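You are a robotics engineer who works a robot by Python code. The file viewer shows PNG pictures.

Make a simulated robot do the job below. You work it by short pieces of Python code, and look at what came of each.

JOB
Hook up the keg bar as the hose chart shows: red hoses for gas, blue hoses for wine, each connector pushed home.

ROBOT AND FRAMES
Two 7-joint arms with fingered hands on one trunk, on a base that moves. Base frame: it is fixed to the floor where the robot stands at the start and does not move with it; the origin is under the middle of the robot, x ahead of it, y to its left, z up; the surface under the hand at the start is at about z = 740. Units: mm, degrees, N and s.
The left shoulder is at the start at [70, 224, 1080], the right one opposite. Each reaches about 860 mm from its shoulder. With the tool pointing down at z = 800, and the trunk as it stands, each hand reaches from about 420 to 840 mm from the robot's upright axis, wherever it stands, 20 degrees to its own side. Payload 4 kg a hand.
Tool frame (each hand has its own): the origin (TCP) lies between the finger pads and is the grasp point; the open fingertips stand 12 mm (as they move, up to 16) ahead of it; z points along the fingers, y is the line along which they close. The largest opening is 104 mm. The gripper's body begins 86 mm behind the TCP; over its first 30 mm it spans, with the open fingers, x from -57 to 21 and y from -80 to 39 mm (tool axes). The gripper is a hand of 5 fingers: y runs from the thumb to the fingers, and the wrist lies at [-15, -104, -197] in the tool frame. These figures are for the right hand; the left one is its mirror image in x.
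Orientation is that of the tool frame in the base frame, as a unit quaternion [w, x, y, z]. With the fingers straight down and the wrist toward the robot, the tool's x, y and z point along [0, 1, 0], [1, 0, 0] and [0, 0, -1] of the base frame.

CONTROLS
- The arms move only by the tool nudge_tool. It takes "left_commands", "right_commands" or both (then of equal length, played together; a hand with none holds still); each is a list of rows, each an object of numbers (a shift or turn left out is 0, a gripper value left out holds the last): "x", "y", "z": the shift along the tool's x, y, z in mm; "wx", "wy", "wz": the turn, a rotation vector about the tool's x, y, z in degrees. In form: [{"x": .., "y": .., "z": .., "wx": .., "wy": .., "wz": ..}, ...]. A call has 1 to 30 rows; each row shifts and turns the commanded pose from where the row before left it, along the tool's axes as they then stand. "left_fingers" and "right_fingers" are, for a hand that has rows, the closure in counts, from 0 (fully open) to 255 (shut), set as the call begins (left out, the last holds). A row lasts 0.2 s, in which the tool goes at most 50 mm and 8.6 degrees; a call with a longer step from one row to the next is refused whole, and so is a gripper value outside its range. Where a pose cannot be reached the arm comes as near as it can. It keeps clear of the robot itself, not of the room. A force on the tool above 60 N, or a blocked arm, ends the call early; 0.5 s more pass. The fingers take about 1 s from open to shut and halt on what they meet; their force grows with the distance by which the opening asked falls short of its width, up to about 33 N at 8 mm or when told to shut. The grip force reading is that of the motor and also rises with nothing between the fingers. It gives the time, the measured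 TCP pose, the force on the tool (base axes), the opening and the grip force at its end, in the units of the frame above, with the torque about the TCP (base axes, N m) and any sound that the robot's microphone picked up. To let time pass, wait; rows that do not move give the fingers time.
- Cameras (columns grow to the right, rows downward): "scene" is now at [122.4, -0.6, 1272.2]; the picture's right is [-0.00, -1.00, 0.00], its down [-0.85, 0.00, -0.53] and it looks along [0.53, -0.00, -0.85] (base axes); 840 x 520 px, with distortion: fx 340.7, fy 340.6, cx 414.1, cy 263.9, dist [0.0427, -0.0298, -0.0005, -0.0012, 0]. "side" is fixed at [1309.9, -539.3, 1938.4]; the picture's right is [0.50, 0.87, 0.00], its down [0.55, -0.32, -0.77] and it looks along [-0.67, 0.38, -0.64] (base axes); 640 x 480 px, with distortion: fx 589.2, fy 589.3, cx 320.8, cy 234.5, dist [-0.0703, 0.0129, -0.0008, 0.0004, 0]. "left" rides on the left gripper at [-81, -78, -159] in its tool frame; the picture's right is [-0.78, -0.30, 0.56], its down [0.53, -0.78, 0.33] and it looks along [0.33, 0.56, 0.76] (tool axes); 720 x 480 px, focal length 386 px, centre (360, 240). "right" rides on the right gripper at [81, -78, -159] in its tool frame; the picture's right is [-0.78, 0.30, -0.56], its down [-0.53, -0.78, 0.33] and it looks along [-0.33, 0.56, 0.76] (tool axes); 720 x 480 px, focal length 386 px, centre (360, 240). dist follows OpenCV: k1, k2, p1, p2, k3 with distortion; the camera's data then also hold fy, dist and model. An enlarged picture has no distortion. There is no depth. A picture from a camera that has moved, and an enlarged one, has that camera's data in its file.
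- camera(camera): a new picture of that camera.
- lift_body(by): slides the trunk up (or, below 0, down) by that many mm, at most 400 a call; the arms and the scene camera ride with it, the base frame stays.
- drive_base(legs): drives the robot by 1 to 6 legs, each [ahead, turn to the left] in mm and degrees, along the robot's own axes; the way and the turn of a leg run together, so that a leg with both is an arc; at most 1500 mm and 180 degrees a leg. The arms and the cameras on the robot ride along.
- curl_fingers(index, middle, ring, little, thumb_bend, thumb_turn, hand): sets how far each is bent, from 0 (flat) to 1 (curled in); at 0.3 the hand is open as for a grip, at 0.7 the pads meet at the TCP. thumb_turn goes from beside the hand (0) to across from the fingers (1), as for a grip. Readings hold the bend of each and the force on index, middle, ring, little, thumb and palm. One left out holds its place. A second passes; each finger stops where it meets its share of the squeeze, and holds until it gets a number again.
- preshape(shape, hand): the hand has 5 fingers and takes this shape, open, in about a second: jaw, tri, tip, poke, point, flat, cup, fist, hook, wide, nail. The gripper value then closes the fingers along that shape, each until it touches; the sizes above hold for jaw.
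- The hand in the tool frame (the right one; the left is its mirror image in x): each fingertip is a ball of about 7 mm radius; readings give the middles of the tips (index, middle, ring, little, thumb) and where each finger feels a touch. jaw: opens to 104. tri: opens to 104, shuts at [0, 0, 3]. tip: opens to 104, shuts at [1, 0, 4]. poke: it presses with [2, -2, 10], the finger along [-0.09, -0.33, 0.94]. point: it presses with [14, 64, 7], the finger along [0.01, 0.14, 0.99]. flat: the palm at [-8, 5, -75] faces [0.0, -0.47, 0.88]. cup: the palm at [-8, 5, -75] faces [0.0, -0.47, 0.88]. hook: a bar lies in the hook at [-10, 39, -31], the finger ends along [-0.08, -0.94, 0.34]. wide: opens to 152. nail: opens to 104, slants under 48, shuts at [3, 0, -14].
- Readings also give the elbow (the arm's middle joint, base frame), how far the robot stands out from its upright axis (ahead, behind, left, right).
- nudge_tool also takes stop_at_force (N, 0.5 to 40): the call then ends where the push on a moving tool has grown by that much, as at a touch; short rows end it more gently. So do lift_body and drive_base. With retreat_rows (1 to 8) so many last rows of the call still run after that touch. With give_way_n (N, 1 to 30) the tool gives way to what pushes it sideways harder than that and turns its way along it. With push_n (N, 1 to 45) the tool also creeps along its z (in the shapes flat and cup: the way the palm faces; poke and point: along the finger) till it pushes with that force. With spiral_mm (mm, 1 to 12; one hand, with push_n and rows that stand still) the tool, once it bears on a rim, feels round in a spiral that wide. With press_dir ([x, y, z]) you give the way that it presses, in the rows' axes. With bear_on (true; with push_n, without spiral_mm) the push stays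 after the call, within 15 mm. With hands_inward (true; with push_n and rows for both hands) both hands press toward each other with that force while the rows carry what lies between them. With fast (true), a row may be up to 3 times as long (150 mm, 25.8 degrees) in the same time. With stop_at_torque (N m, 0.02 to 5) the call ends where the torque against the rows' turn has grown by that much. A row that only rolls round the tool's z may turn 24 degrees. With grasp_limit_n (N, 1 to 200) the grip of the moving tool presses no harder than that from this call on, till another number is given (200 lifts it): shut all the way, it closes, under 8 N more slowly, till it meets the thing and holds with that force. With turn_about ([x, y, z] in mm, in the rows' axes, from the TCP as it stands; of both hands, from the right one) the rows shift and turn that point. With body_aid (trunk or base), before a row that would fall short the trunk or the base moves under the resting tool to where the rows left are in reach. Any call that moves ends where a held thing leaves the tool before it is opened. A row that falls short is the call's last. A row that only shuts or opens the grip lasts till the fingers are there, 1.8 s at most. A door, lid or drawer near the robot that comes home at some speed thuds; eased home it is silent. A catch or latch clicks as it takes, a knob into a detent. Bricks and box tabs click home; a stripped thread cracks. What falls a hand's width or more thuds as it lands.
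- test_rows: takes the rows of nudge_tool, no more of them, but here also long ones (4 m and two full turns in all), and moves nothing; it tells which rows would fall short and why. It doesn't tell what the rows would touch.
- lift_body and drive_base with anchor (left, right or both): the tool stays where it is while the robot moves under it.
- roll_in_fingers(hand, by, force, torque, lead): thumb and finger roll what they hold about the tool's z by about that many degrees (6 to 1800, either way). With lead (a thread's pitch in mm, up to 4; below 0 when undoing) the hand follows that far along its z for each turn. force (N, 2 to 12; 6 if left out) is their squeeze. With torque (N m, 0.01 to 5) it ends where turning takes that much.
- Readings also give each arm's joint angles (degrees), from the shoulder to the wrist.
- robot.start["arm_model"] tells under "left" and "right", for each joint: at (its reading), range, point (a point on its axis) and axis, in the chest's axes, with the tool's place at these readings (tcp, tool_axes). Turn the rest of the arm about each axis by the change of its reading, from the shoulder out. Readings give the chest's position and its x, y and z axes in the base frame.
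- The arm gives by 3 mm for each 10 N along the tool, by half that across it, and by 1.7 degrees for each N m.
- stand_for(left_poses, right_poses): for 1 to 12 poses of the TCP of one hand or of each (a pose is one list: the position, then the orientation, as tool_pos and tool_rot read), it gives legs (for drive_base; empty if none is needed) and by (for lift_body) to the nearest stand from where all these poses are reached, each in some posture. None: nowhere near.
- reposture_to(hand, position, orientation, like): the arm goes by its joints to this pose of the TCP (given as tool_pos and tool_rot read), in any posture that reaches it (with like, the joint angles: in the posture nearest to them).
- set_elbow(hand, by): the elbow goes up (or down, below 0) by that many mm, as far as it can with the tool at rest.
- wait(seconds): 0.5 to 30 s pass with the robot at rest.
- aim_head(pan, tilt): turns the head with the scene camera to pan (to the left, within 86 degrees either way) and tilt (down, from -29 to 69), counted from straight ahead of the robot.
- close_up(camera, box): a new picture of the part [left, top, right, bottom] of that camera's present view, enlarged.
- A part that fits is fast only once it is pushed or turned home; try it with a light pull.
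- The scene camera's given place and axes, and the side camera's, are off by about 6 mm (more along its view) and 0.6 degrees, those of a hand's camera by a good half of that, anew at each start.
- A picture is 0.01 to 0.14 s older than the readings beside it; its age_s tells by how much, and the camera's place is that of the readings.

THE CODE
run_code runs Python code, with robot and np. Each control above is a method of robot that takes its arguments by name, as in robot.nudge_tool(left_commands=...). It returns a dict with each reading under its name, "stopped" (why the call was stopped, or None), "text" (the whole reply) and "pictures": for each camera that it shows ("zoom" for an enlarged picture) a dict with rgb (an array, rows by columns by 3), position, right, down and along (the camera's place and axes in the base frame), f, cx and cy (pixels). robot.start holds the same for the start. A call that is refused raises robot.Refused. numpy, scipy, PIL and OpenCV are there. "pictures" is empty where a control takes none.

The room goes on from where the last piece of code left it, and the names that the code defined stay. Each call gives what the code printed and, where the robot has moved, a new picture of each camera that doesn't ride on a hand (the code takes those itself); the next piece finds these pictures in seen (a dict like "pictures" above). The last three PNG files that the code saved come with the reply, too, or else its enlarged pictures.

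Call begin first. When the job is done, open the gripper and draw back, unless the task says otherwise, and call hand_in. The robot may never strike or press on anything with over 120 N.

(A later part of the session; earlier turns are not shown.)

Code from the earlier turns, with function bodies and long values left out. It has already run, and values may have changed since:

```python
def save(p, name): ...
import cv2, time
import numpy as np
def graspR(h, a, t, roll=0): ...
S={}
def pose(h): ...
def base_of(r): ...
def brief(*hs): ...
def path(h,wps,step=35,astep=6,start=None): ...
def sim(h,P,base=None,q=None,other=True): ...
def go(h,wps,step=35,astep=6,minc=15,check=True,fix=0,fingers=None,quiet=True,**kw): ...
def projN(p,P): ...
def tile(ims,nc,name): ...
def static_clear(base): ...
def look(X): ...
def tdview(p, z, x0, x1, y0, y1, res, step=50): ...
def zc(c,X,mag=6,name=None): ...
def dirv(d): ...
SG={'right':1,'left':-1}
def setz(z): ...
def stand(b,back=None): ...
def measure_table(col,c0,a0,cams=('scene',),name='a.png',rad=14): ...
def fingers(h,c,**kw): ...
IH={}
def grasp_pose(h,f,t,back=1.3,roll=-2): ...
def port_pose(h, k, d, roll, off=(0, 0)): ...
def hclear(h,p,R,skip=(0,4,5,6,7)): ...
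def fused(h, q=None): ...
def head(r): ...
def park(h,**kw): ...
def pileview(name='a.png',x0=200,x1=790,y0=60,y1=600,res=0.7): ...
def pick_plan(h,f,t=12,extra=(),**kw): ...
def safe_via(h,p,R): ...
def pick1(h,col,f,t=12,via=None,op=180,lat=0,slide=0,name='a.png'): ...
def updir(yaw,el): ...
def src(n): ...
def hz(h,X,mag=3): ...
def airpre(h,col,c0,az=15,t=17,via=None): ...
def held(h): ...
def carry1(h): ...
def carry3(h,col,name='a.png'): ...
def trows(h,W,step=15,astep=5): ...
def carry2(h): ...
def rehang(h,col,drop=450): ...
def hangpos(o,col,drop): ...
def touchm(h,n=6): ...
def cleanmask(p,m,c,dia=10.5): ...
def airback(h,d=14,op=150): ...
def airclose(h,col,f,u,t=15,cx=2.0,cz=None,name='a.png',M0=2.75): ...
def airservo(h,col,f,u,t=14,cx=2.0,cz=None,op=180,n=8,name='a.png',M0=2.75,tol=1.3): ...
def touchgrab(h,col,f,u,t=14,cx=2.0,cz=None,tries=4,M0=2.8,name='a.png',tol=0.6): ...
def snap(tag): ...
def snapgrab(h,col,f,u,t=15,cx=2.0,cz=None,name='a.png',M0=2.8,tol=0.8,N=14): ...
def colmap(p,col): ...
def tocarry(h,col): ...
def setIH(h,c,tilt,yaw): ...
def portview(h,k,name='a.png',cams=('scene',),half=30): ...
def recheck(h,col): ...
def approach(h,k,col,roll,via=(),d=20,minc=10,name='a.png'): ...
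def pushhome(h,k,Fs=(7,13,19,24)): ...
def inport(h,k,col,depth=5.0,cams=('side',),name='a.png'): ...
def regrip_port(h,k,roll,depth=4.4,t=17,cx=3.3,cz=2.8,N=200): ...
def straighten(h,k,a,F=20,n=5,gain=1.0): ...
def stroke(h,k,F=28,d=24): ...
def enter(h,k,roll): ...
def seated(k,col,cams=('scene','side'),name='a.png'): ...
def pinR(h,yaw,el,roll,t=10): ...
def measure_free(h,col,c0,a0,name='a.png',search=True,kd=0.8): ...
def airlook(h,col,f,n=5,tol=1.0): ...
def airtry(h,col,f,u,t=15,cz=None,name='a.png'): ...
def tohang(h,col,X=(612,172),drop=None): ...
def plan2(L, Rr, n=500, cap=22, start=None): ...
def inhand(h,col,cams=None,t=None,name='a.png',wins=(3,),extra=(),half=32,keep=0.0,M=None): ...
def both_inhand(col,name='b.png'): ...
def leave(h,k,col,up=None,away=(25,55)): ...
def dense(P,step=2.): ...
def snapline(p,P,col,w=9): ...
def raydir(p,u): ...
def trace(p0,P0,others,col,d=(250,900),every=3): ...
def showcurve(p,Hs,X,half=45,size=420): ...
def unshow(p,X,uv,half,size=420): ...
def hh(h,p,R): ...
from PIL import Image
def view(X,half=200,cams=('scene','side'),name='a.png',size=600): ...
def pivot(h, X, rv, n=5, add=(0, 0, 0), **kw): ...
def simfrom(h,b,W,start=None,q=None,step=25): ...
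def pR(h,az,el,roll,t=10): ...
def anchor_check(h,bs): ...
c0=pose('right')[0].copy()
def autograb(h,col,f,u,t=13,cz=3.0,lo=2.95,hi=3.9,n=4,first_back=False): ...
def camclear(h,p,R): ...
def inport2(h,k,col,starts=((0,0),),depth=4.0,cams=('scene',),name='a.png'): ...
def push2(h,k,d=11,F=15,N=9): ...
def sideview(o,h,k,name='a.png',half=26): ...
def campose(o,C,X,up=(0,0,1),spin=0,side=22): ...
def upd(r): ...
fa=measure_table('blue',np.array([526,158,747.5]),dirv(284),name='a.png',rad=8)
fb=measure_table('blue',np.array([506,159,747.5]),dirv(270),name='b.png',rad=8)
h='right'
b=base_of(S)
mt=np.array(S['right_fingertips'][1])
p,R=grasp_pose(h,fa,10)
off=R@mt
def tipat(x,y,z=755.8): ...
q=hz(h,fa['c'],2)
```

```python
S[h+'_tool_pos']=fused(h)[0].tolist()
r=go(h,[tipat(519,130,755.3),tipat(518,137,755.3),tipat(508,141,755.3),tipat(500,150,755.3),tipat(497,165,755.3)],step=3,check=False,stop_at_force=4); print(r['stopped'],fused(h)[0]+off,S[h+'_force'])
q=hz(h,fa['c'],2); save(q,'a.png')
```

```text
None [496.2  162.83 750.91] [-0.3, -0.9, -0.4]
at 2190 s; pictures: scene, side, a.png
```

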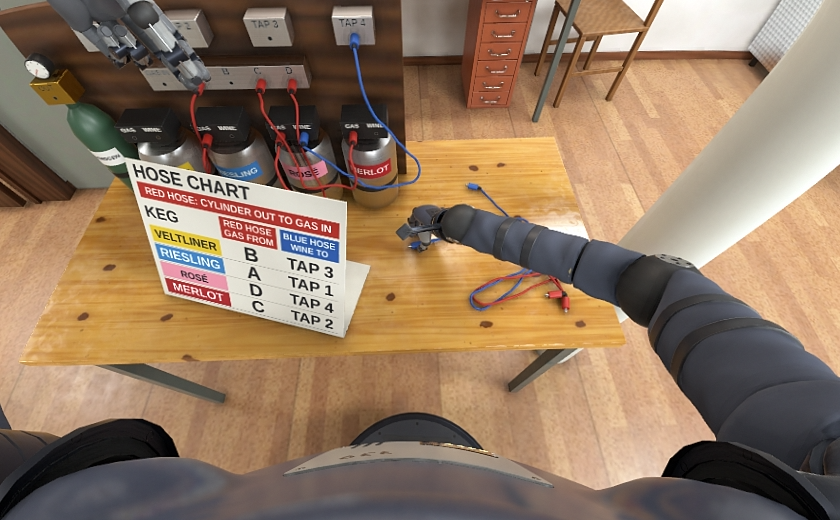

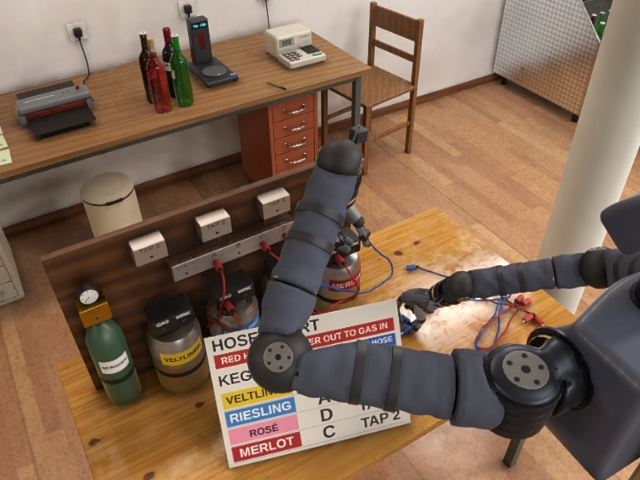

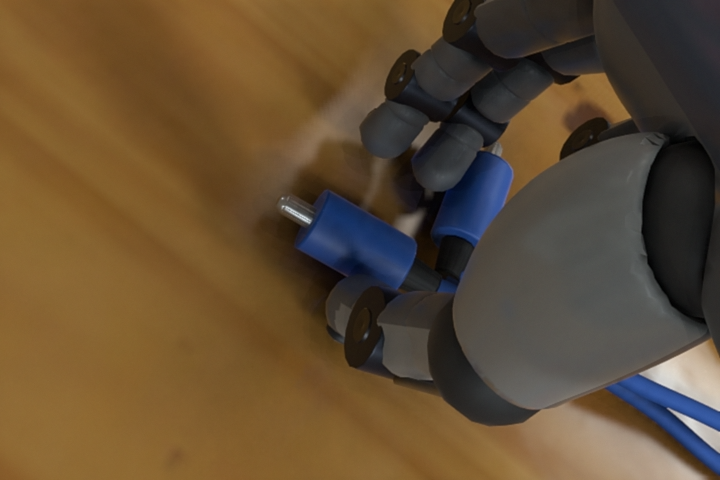

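```python
p0,R0=pose(h); go(h,[(p0+[3,-10,0],R0),(p0+[6,-12,25],R0)],step=5,check=False); upd(robot.wait(seconds=0.5))
f2=measure_table('blue',fa['c']+[2,-6,0],fa['a'],cams=(h,),name='b.png',rad=9)
ok=pick1(h,'blue',f2,t=10,via=[]); print(ok); touchm(h,3)
```

```text
conn [526.04 161.29 747.05] 282.9 pitch -0.0 [39] (0.21, 0.239, 0.05, [])
conn [527.16 160.14 747.05] 282.6 pitch -0.0 [58] (0.1, 0.128, 0.08, [])
down z 751.8 [0.4, 1.0, 5.8] [0.1, 2.0, 0.0, 0.0, 3.2, 0.1]
   gap 9.0 F [9.9, 6.6, 0.1, 0.0, 15.4, 0.0] d [[-0.9, -3.5, 1.4], [-0.4, -4.7, 2.1], [0.1, 5.4, 0.8]] touch [[8.6, 6.9, 6.3], [-8.1, 6.8, 4.6], [0.1, -8.4, 3.4]]
   gap 8.3 F [7.8, 6.2, 0.1, 0.0, 14.0, 0.0] d [[-1.5, -4.2, 1.3], [-0.4, -4.4, 1.7], [0.0, 4.6, 1.1]] touch [[8.0, 6.2, 6.2], [-8.1, 7.1, 4.2], [0.0, -9.2, 4.6]]
True
   touch z [5.8 4.1 4.8] M 4.91 dz [0.9 1.6 1.3] dx [-1.8 -0.7  0.1] x [ 7.7 -8.4  0.1] y [ 5.8  7.2 -9.1] gap 8.3 F [7.8, 6.2, 14.0]
at 2202 s; pictures: scene, side, b.png, a.png
```

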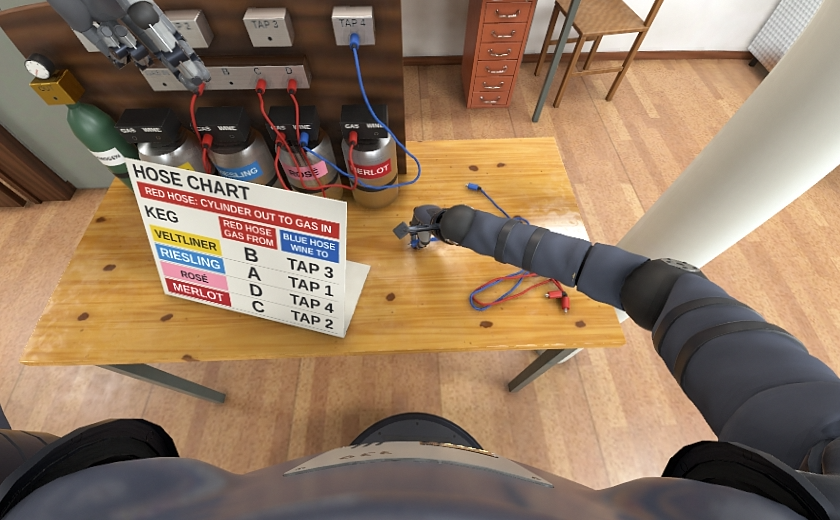

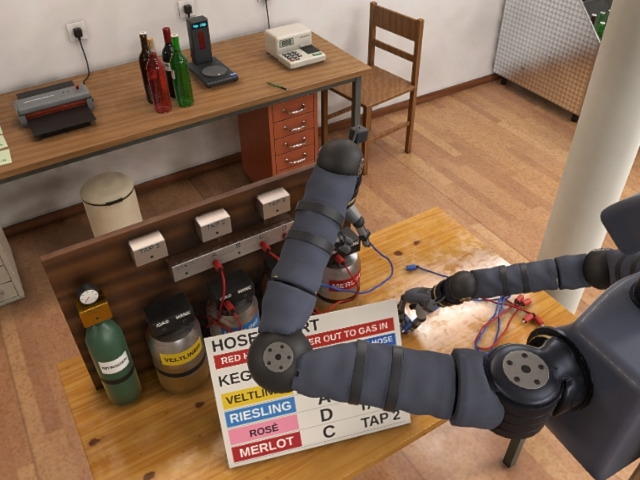

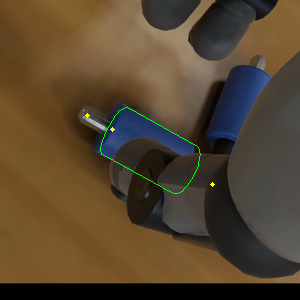

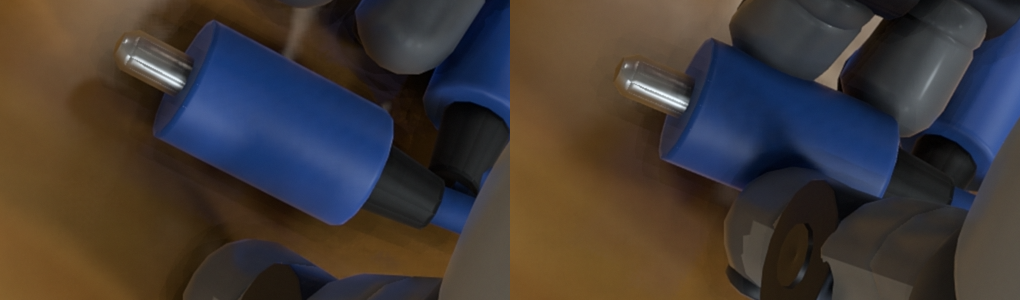

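```python
W=[(np.array([520,180,850.]),pR(h,278,18,5)),(np.array([500,205,950.]),pR(h,272,35,10)),(np.array([490,215,1010.]),pR(h,268,40,10))]
print(sim(h,path(h,W,15,5)))
r=go(h,W,step=8,astep=3,minc=10,stop_at_force=2.5); brief(h); touchm(h,2); look([480,330,800])
view([490,330,800],half=200)
```

```text
{'err': 0.0, 'jm': 42, 'q': array([ 49.,  31., -46.,  86.,  73., -53.,  47.]), 'bar': (96, 8), 'chart': (76, 24), 'pillar': (197, 37), 'plugs': (162, 8), 'table': (27, 5), 'other': (290, 24)}
t 2213.4 stopped None base [1106.6  149.9  177.6 1252.8]
  right [489.3, 215.6, 1010.3] [0.243, 0.645, -0.633, 0.351] F [0.0, -0.6, -0.3] gap 7.6 grip 16.2 q [60.0, 37.0, -64.0, 86.0, 82.0, -42.0, 50.0]
   touch z [5.7 4.8 5. ] M 5.18 dz [1.4 1.4 2.6] dx [-1.7  0.2  0.3] x [ 7.4 -9.2 -1. ] y [ 5.4  7.  -9.5] gap 7.6 F [7.1, 6.0, 13.4]
at 2215 s; pictures: scene, side, a.png
```

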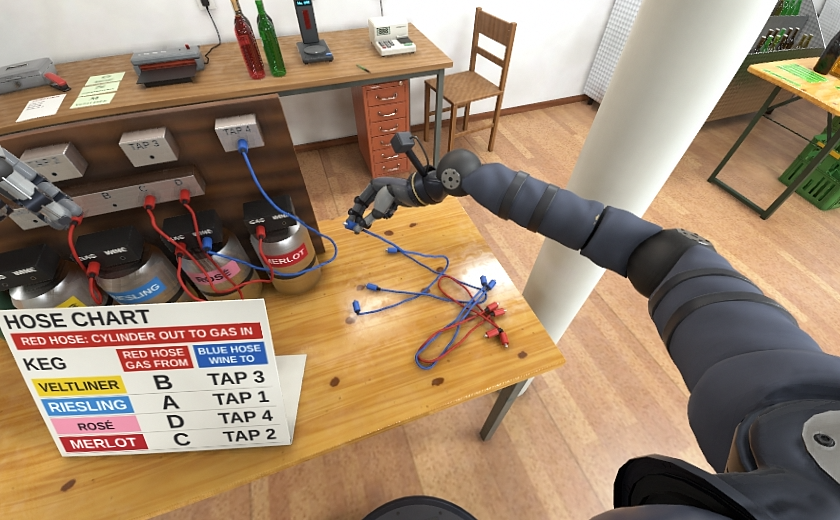

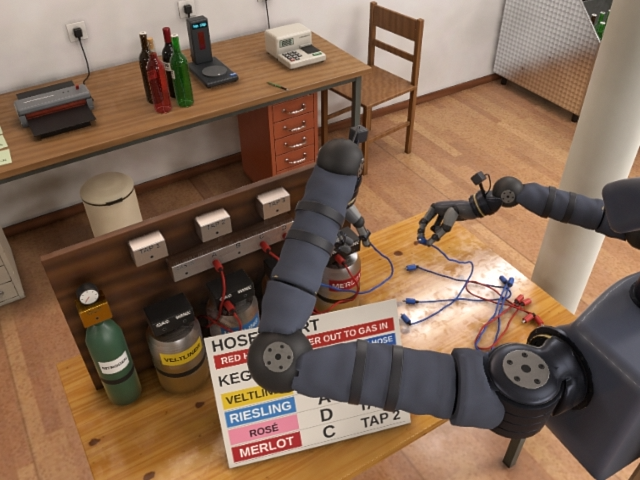

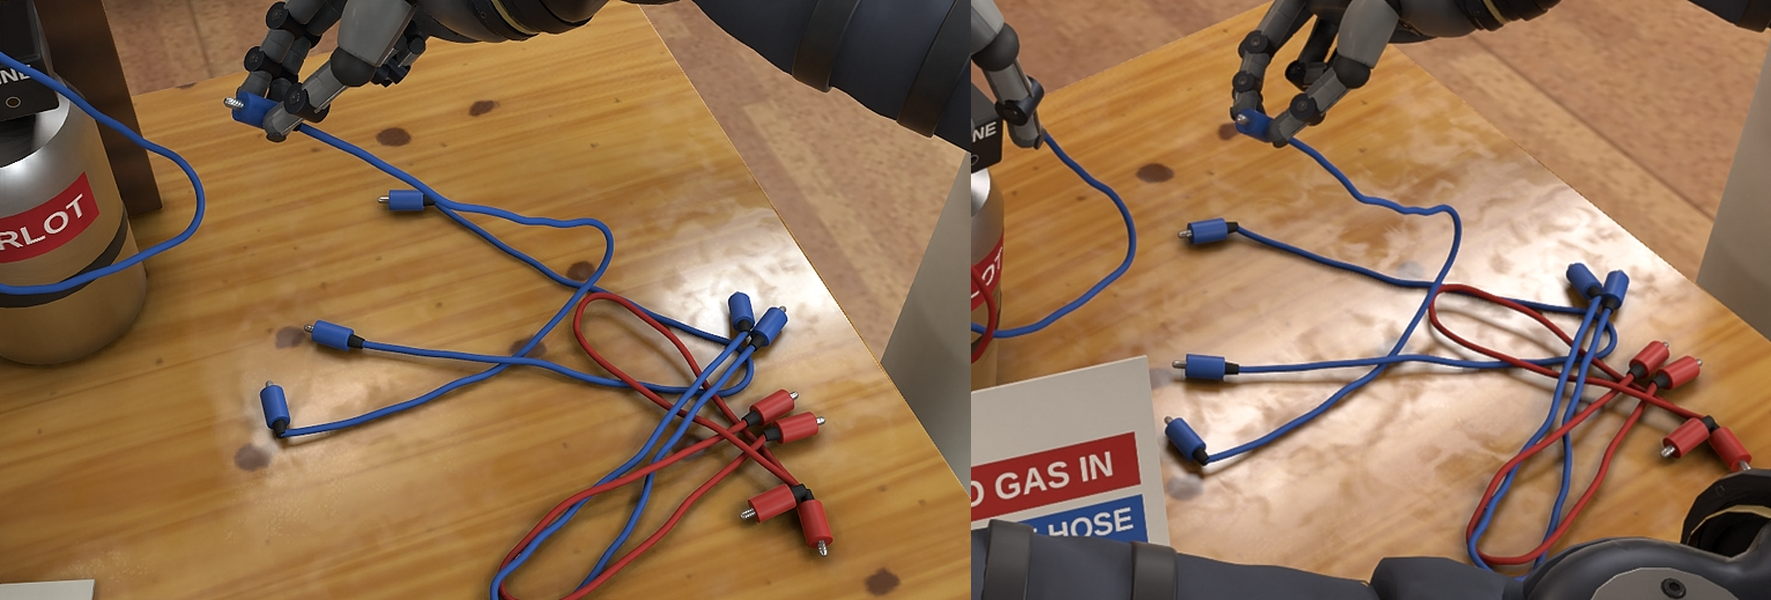

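```python
r=go(h,[(np.array([480,250,1060.]),pR(h,268,42,10))],step=8,astep=3,minc=10,stop_at_force=2.5)
r=upd(robot.lift_body(by=110.,stop_at_force=2.5)); print(r['stopped']); brief(h); touchm(h,2); look([480,300,850])
view([480,300,860],half=220)
```

```text
None
t 2225.5 stopped None base [1106.2  150.3  177.6 1359.4]
  right [481.4, 250.5, 1170.9] [0.256, 0.636, -0.63, 0.365] F [-0.1, 0.3, 0.0] gap 7.9 grip 11.9 q [63.0, 40.0, -60.0, 86.0, 90.0, -47.0, 47.0]
   touch z [5.  5.3 5.2] M 5.20 dz [0.8 2.1 2.8] dx [-0.2  2.1  0.1] x [ 9.  -7.6 -1.2] y [ 4.2  7.  -9.1] gap 7.9 F [5.5, 4.3, 10.1]
at 2227 s; pictures: scene, side, a.png
```

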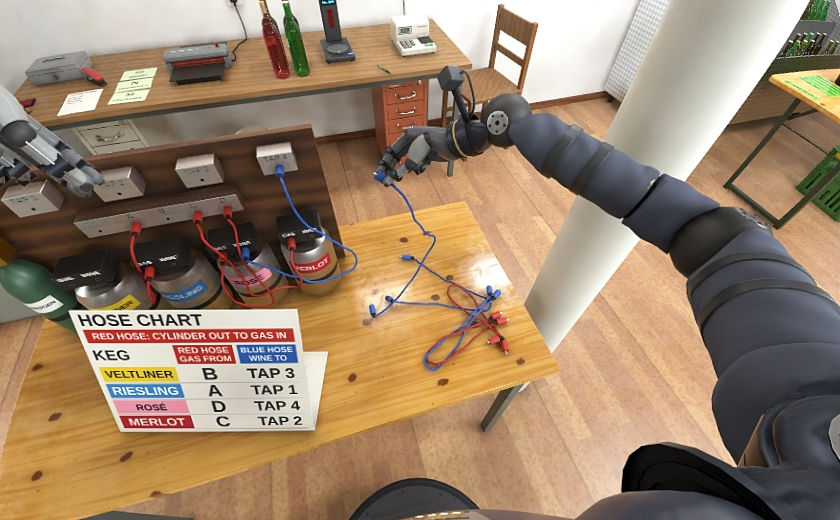

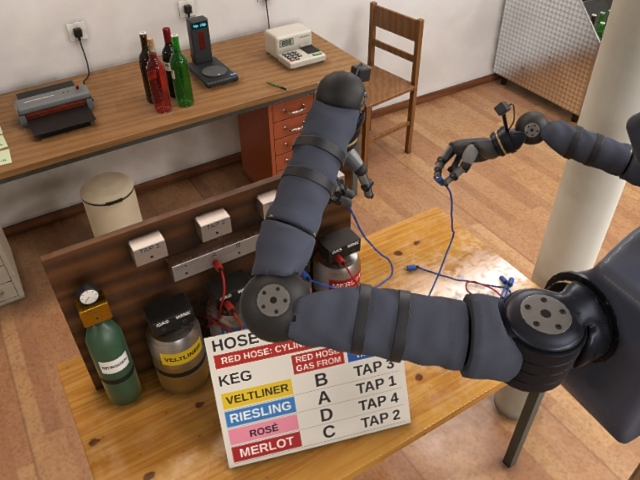

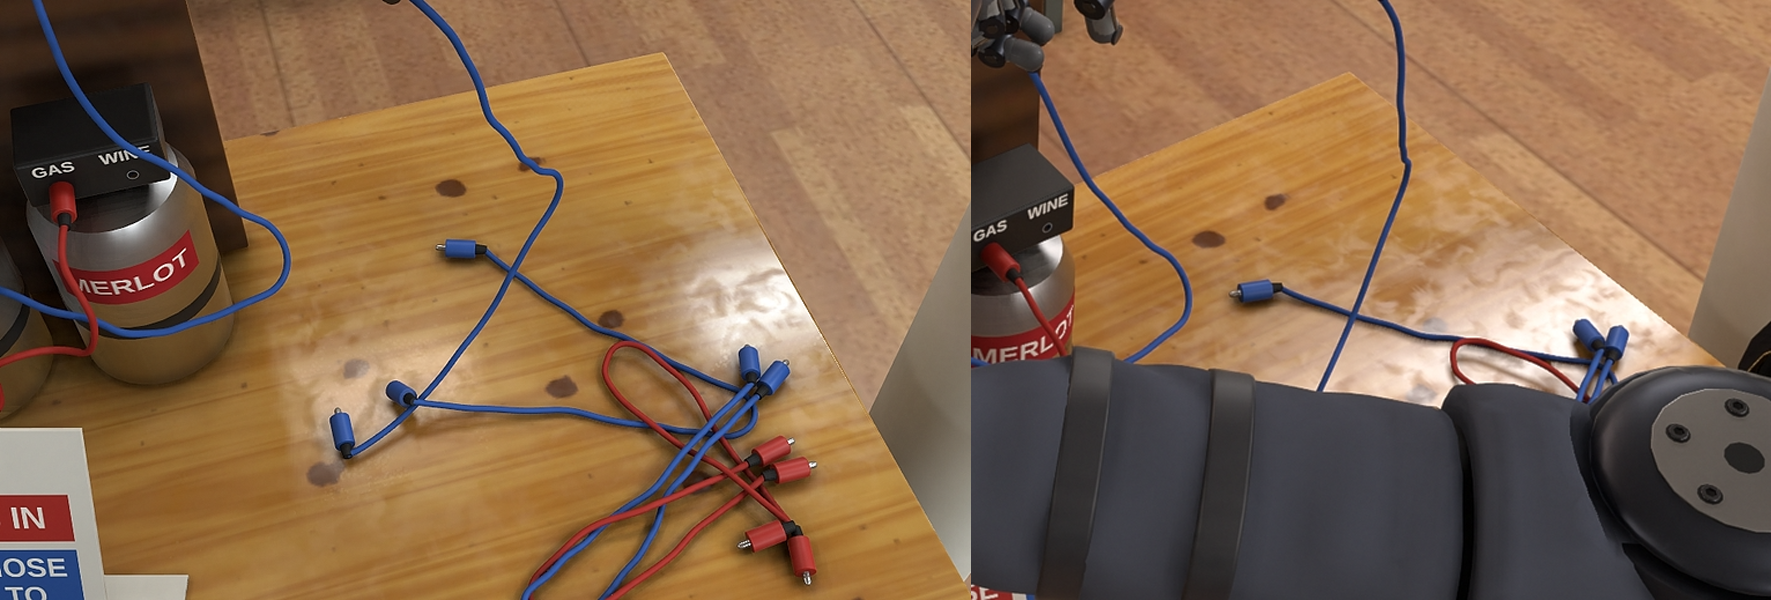

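```python
r=upd(robot.lift_body(by=75.,stop_at_force=2.5)); print(r['stopped'])
r=go(h,[(np.array([470,270,1330.]),pR(h,266,42,10))],step=8,astep=3,minc=10,stop_at_force=2.5); brief(h); touchm(h,2)
view([480,300,860],half=220,cams=('scene',))
```

```text
None
t 2236.5 stopped None base [1106.4  149.1  177.6 1435.7]
  right [470.6, 269.4, 1328.7] [-0.262, -0.629, 0.638, -0.359] F [-0.6, 0.3, -0.3] gap 7.9 grip 10.7 q [71.0, 42.0, -58.0, 86.0, 92.0, -54.0, 50.0]
   touch z [6.1 5.8 5. ] M 5.60 dz [1.9 2.6 1.8] dx [-1.  -0.2 -0.3] x [ 7.9 -8.  -0.2] y [ 4.8  7.3 -8.8] gap 7.9 F [6.4, 4.3, 9.9]
at 2237 s; pictures: scene, side, a.png
```

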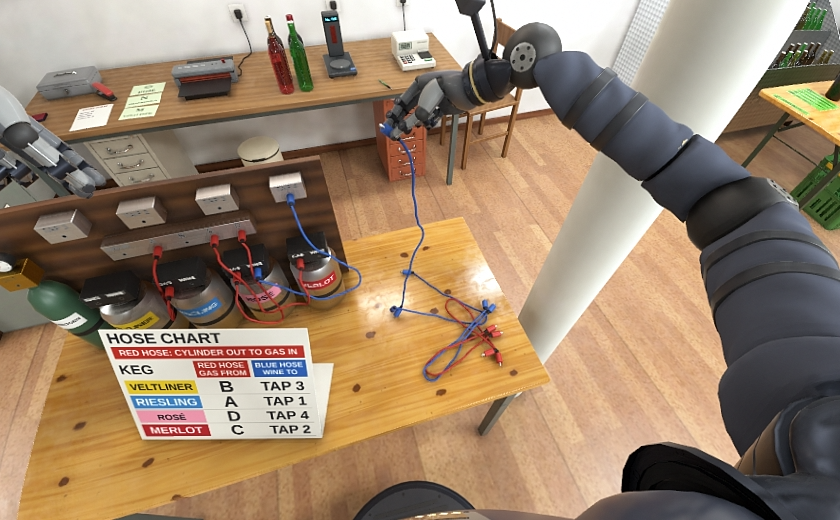

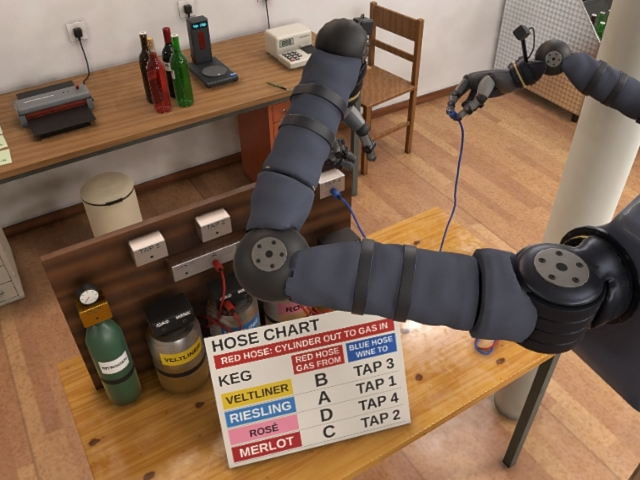

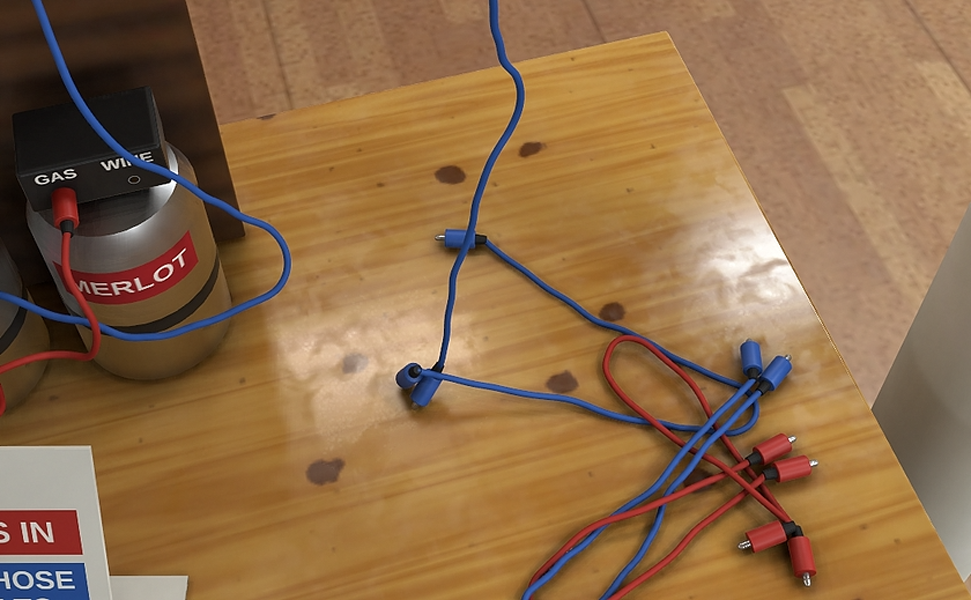

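```python
r=go(h,[(np.array([370,270,1330.]),pR(h,262,42,10))],step=12,astep=3,minc=10,stop_at_force=2.5); brief(h); touchm(h,2)
view([450,300,800],half=150,cams=('scene',))
```

```text
t 2241.6 stopped None base [1106.1  149.   177.6 1435.7]
  right [371.1, 270.6, 1330.8] [-0.274, -0.607, 0.66, -0.348] F [-0.8, 1.0, 0.1] gap 9.2 grip 10.7 q [77.0, 26.0, -56.0, 55.0, 92.0, -56.0, 38.0]
   touch z [5.1 4.9 5.1] M 5.05 dz [0.5 1.2 1.9] dx [-1.   1.2  0.8] x [ 8.8 -8.   0.8] y [ 5.2  7.2 -8.9] gap 9.2 F [6.2, 3.7, 9.6]
at 2242 s; pictures: scene, side, a.png
```

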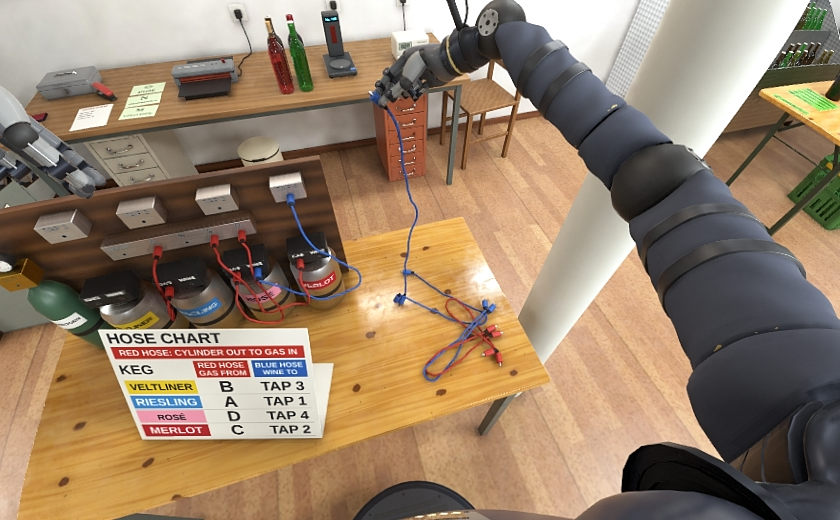

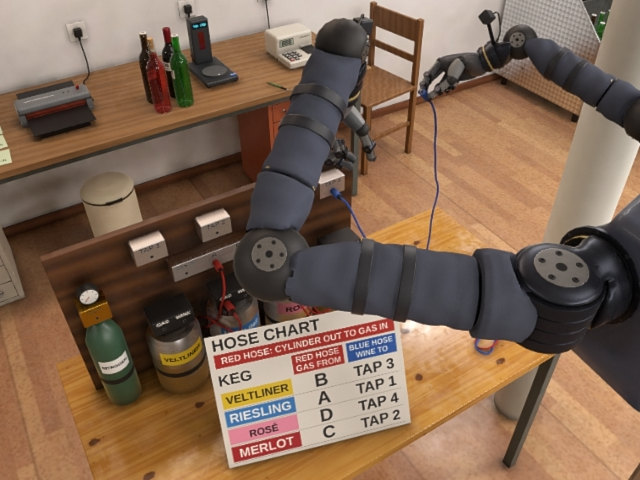

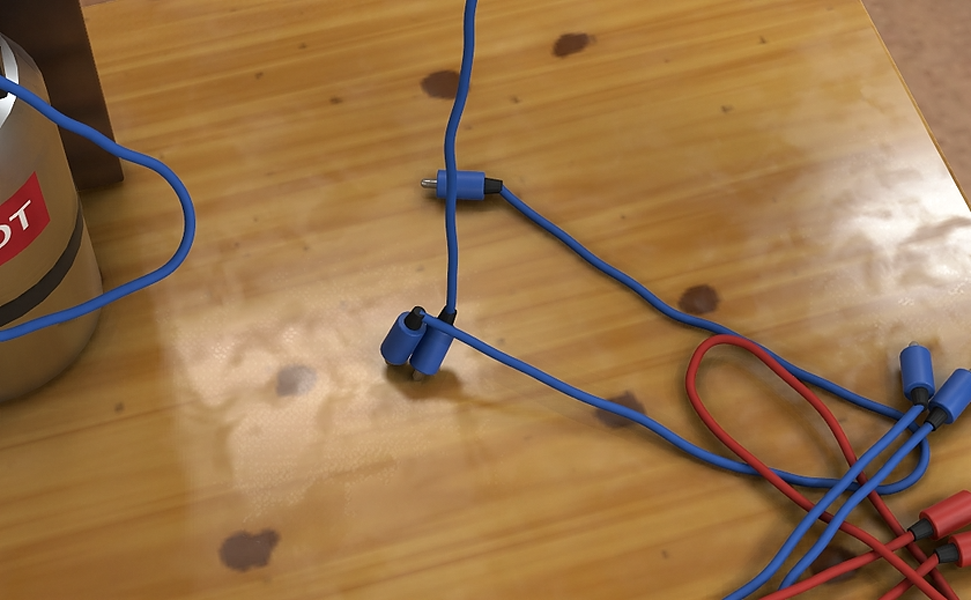

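```python
r=go(h,[(np.array([375,280,1450.]),pR(h,262,42,10))],step=12,astep=3,minc=10,stop_at_force=2.5); brief(h); touchm(h,2)
view([430,300,830],half=170,cams=('scene',))
```

```text
t 2247.6 stopped None base [1105.8  150.5  177.6 1434.4]
  right [373.1, 282.4, 1451.2] [-0.274, -0.604, 0.661, -0.351] F [0.0, -0.9, 0.5] gap 9.0 grip 11.0 q [90.0, 24.0, -55.0, 49.0, 94.0, -67.0, 41.0]
   touch z [4.8 3.9 4.8] M 4.52 dz [1.  0.8 1.6] dx [-0.3  1.3  0.4] x [ 8.4 -7.9  0.5] y [ 5.1  6.2 -8.7] gap 9.7 F [5.9, 4.5, 9.8]
at 2249 s; pictures: scene, side, a.png
```

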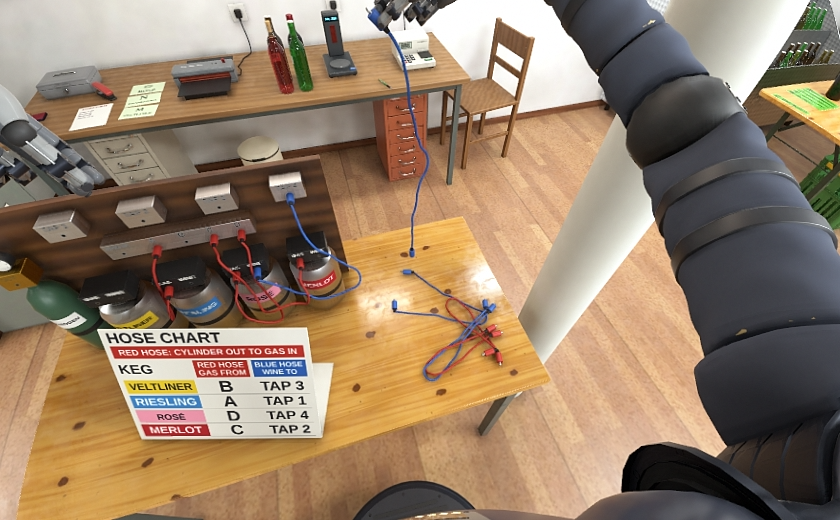

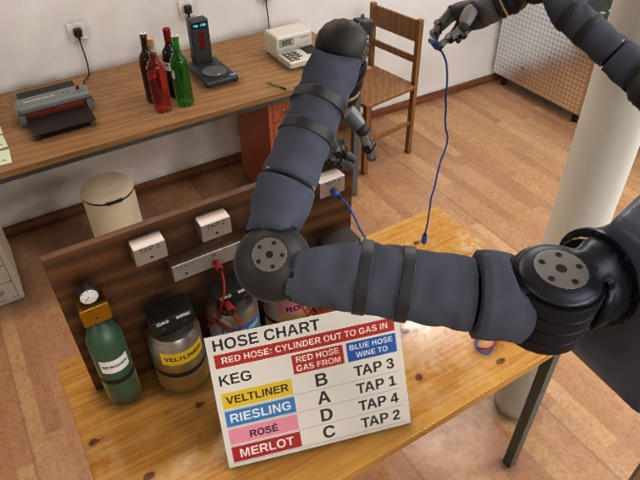

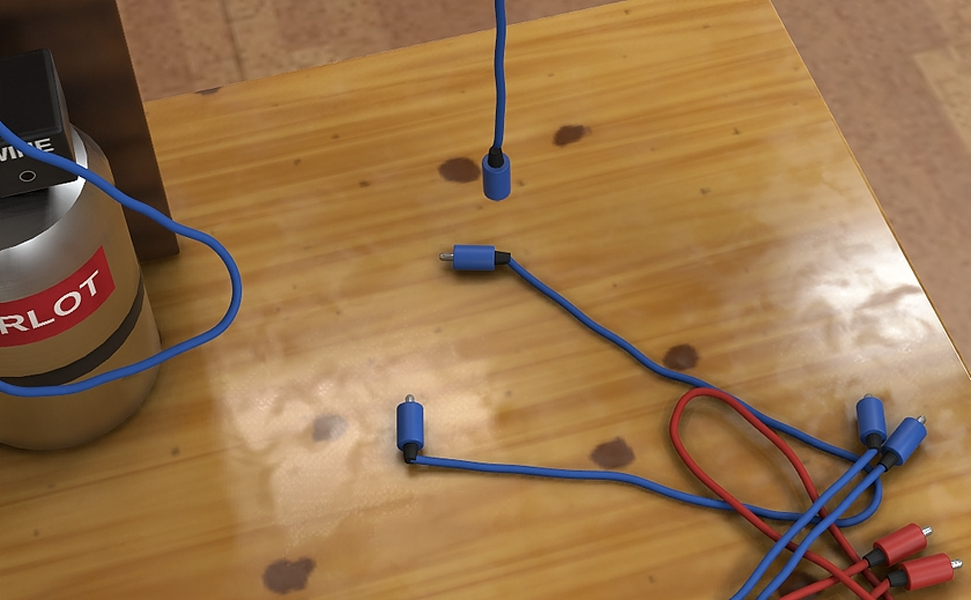

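```python
r=go(h,[(np.array([500,230,1560.]),pR(h,260,42,10))],step=14,astep=3,minc=10)
r=upd(robot.drive_base(legs=[[0,-30],[-70,0],[0,19]],anchor='right')); print(head(r),r['stopped'],S['robot x, y, heading'])
hd=base_of(S)[2]%360
r=go('right',[(np.array([600,150,1590.]),graspR('right',updir(hd+90,42),10,SG['right']*10))],step=14,astep=4,minc=25); brief(h); touchm(h,2); upd(robot.wait(seconds=2))
c0=hangpos('right','blue',575); print(c0)
```

```text
['cut short: leg 2'] None [1123.2, 136.1, 147.9]
sim right {'err': 0.0, 'jm': 8, 'q': array([112.,  -4., -66.,  78.,  79., -68., 105.]), 'bar': (441, 5), 'chart': (578, 5), 'pillar': (244, 41), 'plugs': (478, 5), 'table': (726, 30), 'other': (-25, 2)}
Traceback (most recent call last):
  File "code319", line 4, in <module>
    r=go('right',[(np.array([600,150,1590.]),graspR('right',updir(hd+90,42),10,SG['right']*10))],step=14,astep=4,minc=25); brief(h); touchm(h,2); upd(robot.wait(seconds=2))
Exception: path not clear
at 2261 s; pictures: scene, side
```

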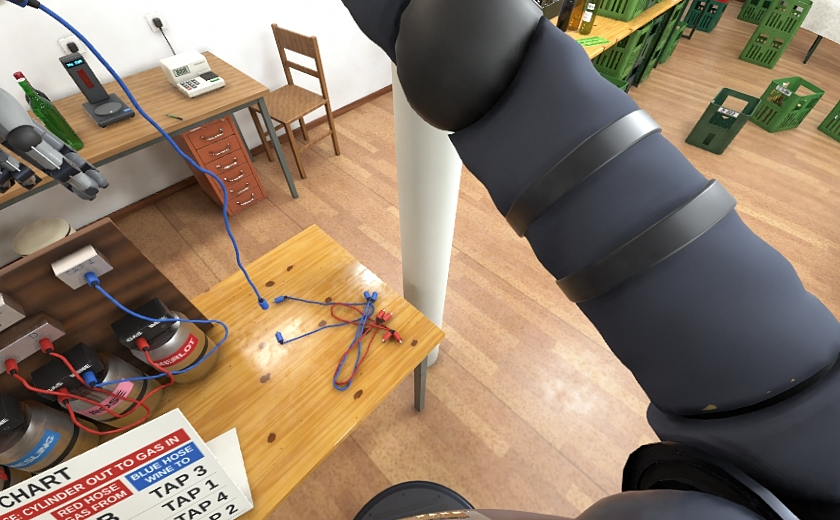

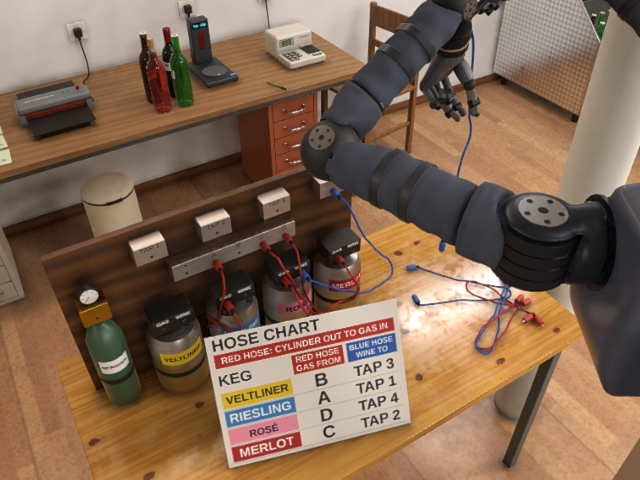

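```python
r=upd(robot.drive_base(legs=[[0,18.3]],anchor='right')); print(head(r),r['stopped'],S['robot x, y, heading'])
go('left',[park('left',dz=-140,lat=250)],minc=20)
hd=base_of(S)[2]%360
r=go('right',[(np.array([600,170,1590.]),graspR('right',updir(hd+90,42),10,SG['right']*10))],step=14,astep=4,minc=25); brief(h); touchm(h,2); upd(robot.wait(seconds=2))
c0=hangpos('right','blue',575); print(c0)
```

```text
[] None [1123.7, 137.5, 166.1]
t 2268.0 stopped None base [1124.7  137.8  165.9 1438.7]
  right [598.7, 170.3, 1590.7] [-0.292, -0.569, 0.692, -0.335] F [-0.2, -0.2, 0.3] gap 9.0 grip 11.2 q [104.0, 19.0, -58.0, 88.0, 86.0, -73.0, 89.0]
   touch z [4.8 4.7 4.9] M 4.80 dz [0.9 1.6 1.7] dx [-1.6  1.2  1.2] x [ 7.5 -8.  -0.4] y [ 4.2  5.8 -9. ] gap 9.2 F [5.6, 4.2, 9.7]
guess [ 605.02  199.16 1014.8 ] blobs [array([ 616.,  195., 1015.]), array([ 615.,  221., 1015.]), array([ 539.,  267., 1015.]), array([ 705.,   27., 1015.])]
[ 616.27  195.19 1014.8 ]
at 2272 s; pictures: scene, side, 3383_zoom.png
```

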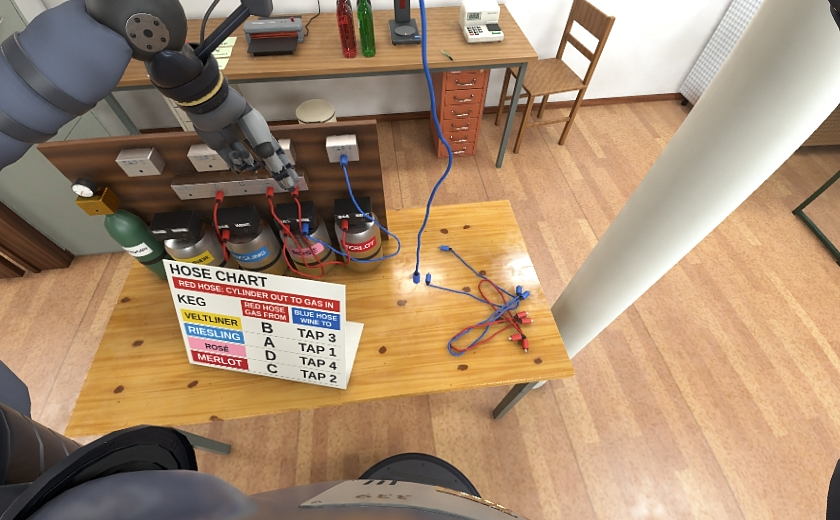

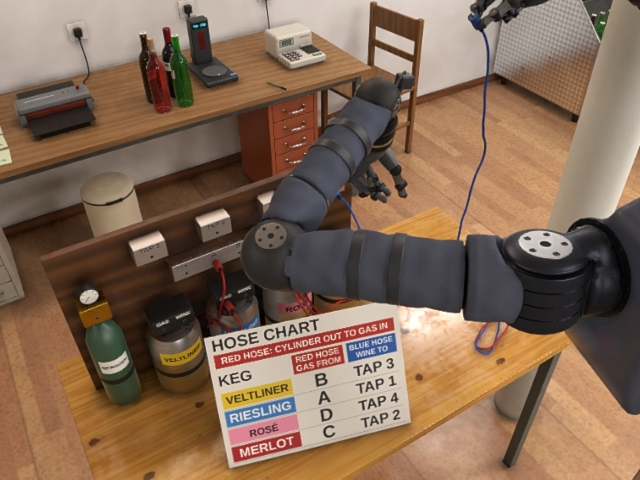

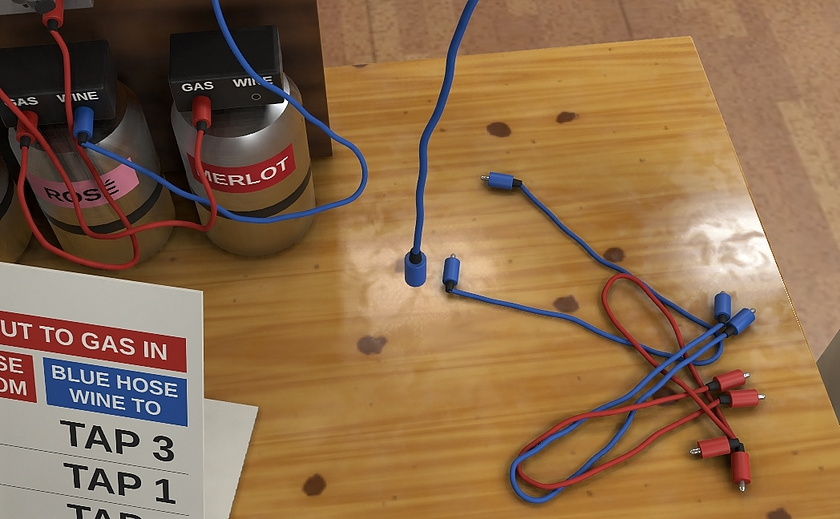

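```python
u,f=airpre('left','blue',c0); brief('left'); tile(f['ims'],2,'a.png')
```

```text
settled after 2
free [ 610.33  194.78 1012.35] [-0.08  0.01 -1.  ] [70, 75] (0.42, 0.163, 0.4, [1.1]) dz 10.7
t 2282.6 stopped None base [1124.9  137.9  165.9 1438.7]
  left [691.6582122187839, 175.0376399504017, 1021.2464578217691] [-0.592285787843072, -0.007730342673457675, 0.805675528711604, -0.004972902225023166] F [0.6, -0.4, -0.6] gap 42.5 grip 0.1 q [53.0, 30.0, -125.0, 112.0, -48.0, -79.0, 37.0]
at 2283 s; pictures: scene, side, a.png
```

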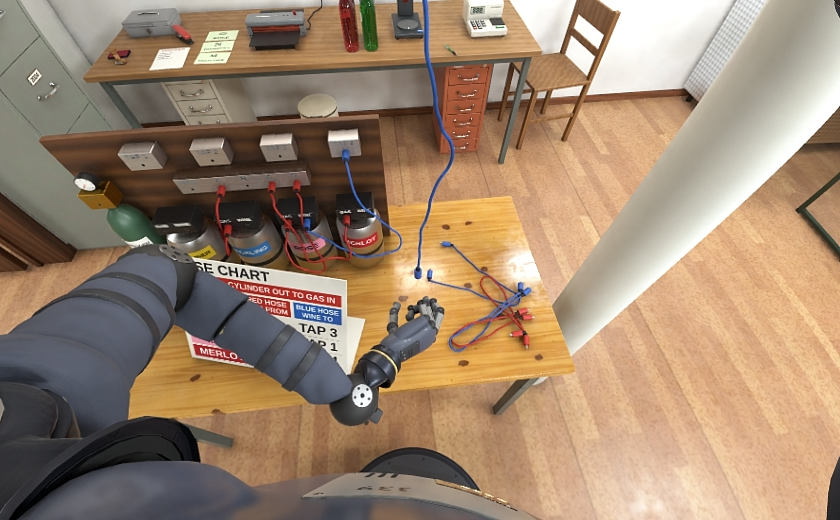

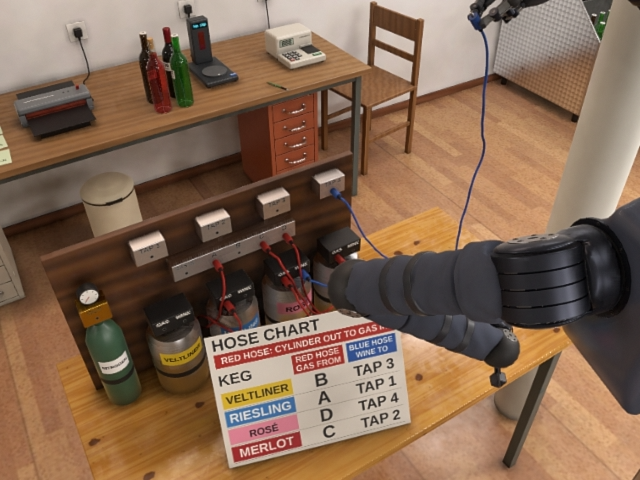

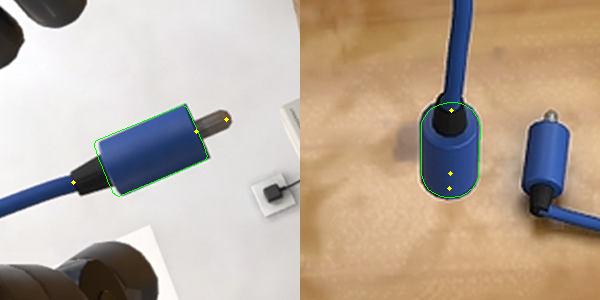

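```python
def porttable(h,k,tilts=(12,18,25),rolls=(0,15,30,45,60)):
    old=IH.get(h)
    for t_ in tilts:
        setIH(h,[SG[h]*2,0,3],t_,-3); out=[]
        for ro_ in rolls:
            a=hclear(h,*port_pose(h,k,-8.7,ro_)); b_=hclear(h,*port_pose(h,k,15,ro_)); c_=camclear(h,*port_pose(h,k,-8.7,ro_))
            out.append('r%d cam%d chart%d/%d plug%d'%(ro_,min(c_.values()),a['chart'][0],b_['chart'][0],a['plugs'][0]))
        print(h,k,'tilt',t_,' | '.join(out))
    if old is None: IH.pop(h)
    else: IH[h]=old
porttable('left','VW'); porttable('right','T3',tilts=(6,12,18,25))
```

```text
left VW tilt 12 r0 cam-3 chart36/16 plug55 | r15 cam3 chart39/19 plug66 | r30 cam-3 chart44/25 plug75 | r45 cam-2 chart49/31 plug85 | r60 cam5 chart55/37 plug94
left VW tilt 18 r0 cam15 chart25/13 plug54 | r15 cam20 chart29/18 plug65 | r30 cam16 chart37/22 plug75 | r45 cam17 chart46/27 plug84 | r60 cam10 chart50/32 plug93
left VW tilt 25 r0 cam38 chart12/3 plug53 | r15 cam41 chart16/8 plug65 | r30 cam39 chart25/19 plug74 | r45 cam40 chart37/24 plug83 | r60 cam26 chart46/27 plug92
right T3 tilt 6 r0 cam71 chart222/205 plug85 | r15 cam77 chart220/202 plug85 | r30 cam76 chart217/198 plug74 | r45 cam68 chart212/193 plug57 | r60 cam57 chart207/188 plug47
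right T3 tilt 12 r0 cam73 chart216/198 plug85 | r15 cam79 chart214/196 plug84 | r30 cam78 chart211/192 plug75 | r45 cam71 chart206/188 plug57 | r60 cam62 chart202/182 plug47
right T3 tilt 18 r0 cam76 chart210/193 plug84 | r15 cam82 chart208/190 plug81 | r30 cam81 chart205/186 plug74 | r45 cam74 chart201/182 plug58 | r60 cam69 chart197/177 plug48
right T3 tilt 25 r0 cam79 chart204/186 plug83 | r15 cam85 chart201/183 plug77 | r30 cam85 chart198/180 plug71 | r45 cam79 chart195/176 plug61 | r60 cam74 chart188/170 plug52
at 2283 s; pictures: none, as the robot has not moved
```

```python
ok=autograb('left','blue',f,u,t=13,cz=4.0,n=3); print(ok); touchm('right',2)
```

```text
free [ 608.8   195.27 1012.76] [-0.21  0.05 -0.98] [64, 57] (0.39, 0.186, 0.29, [0.8]) dz 5.8
free [ 608.62  195.32 1012.75] [-0.22  0.05 -0.97] [63, 55] (0.38, 0.187, 0.25, [0.8]) dz 5.4
free [ 608.6   195.32 1012.73] [-0.22  0.05 -0.97] [63, 56] (0.39, 0.186, 0.22, [0.8]) dz 4.7
free [ 608.63  195.32 1012.75] [-0.22  0.05 -0.97] [63, 55] (0.39, 0.188, 0.3, [0.8]) dz 4.7
free [ 608.64  195.33 1012.76] [-0.22  0.05 -0.97] [63, 57] (0.42, 0.187, 0.39, [0.7]) dz 5.4
no fit
False
   touch z [5.  4.8 4.6] M 4.78 dz [0.5 1.5 2. ] dx [-1.4  4.   1.4] x [ 7.8 -5.9 -0.2] y [ 4.3  7.7 -8.4] gap 7.4 F [6.4, 4.3, 9.1]
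at 2305 s; pictures: scene, side, b.png
```

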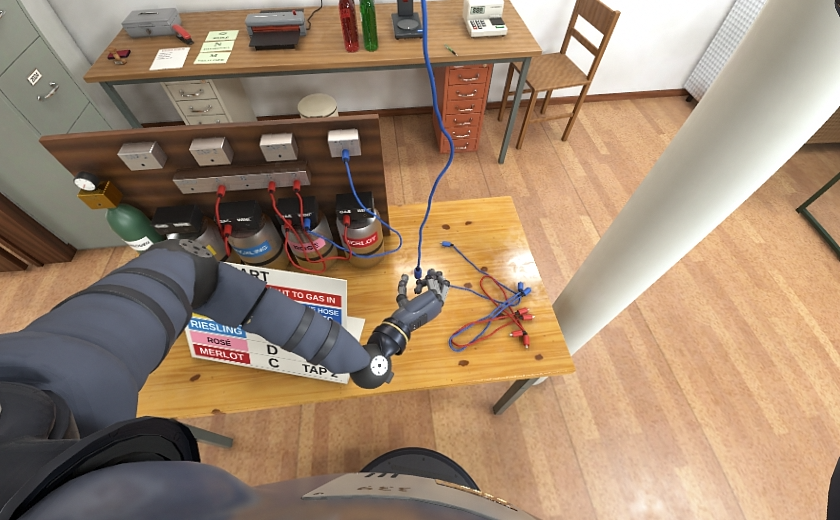

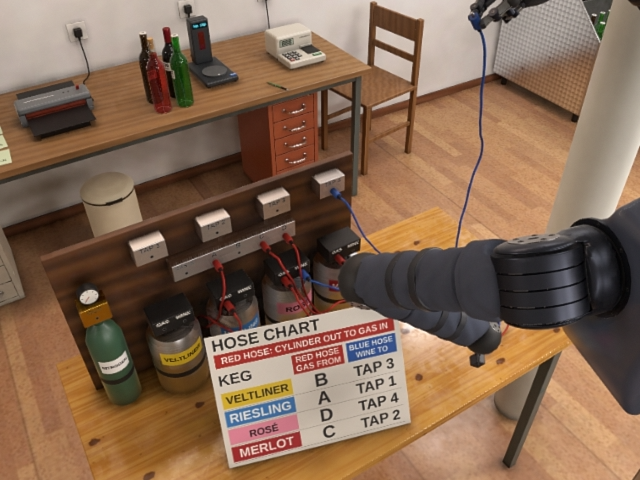

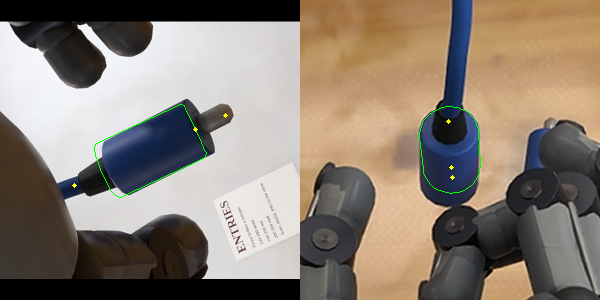

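```python
for n in ['colmap','fit1','sil','measure_free']:
    s_=src(n); print(s_[1] if s_ else (n,None))
q=zc('left',f['c'],mag=3); m=colmap(q,'blue'); print(m.min(),m.max())
q2=zc('scene',f['c'],mag=6); m2=colmap(q2,'blue')
def cropat(im,pic,X,half=110):
    u_=projN(pic,X).astype(int); return im[max(0,u_[1]-half):u_[1]+half,max(0,u_[0]-half):u_[0]+half]
ims=[]
for pic,mm in ((q,m),(q2,m2)):
    ims+=[cv2.resize(cropat(np.asarray(pic['rgb']).astype(np.uint8),pic,f['c']),(400,400)),cv2.resize(cropat(np.repeat((np.clip(mm/mm.max(),0,1)*255).astype(np.uint8)[...,None],3,2),pic,f['c']),(400,400))]
tile(ims,4,'a.png')
```

```text
(h, col, c0, a0, name='a.png', search=True, kd=0.8)
0.0 1.0
at 2305 s; pictures: a.png
```

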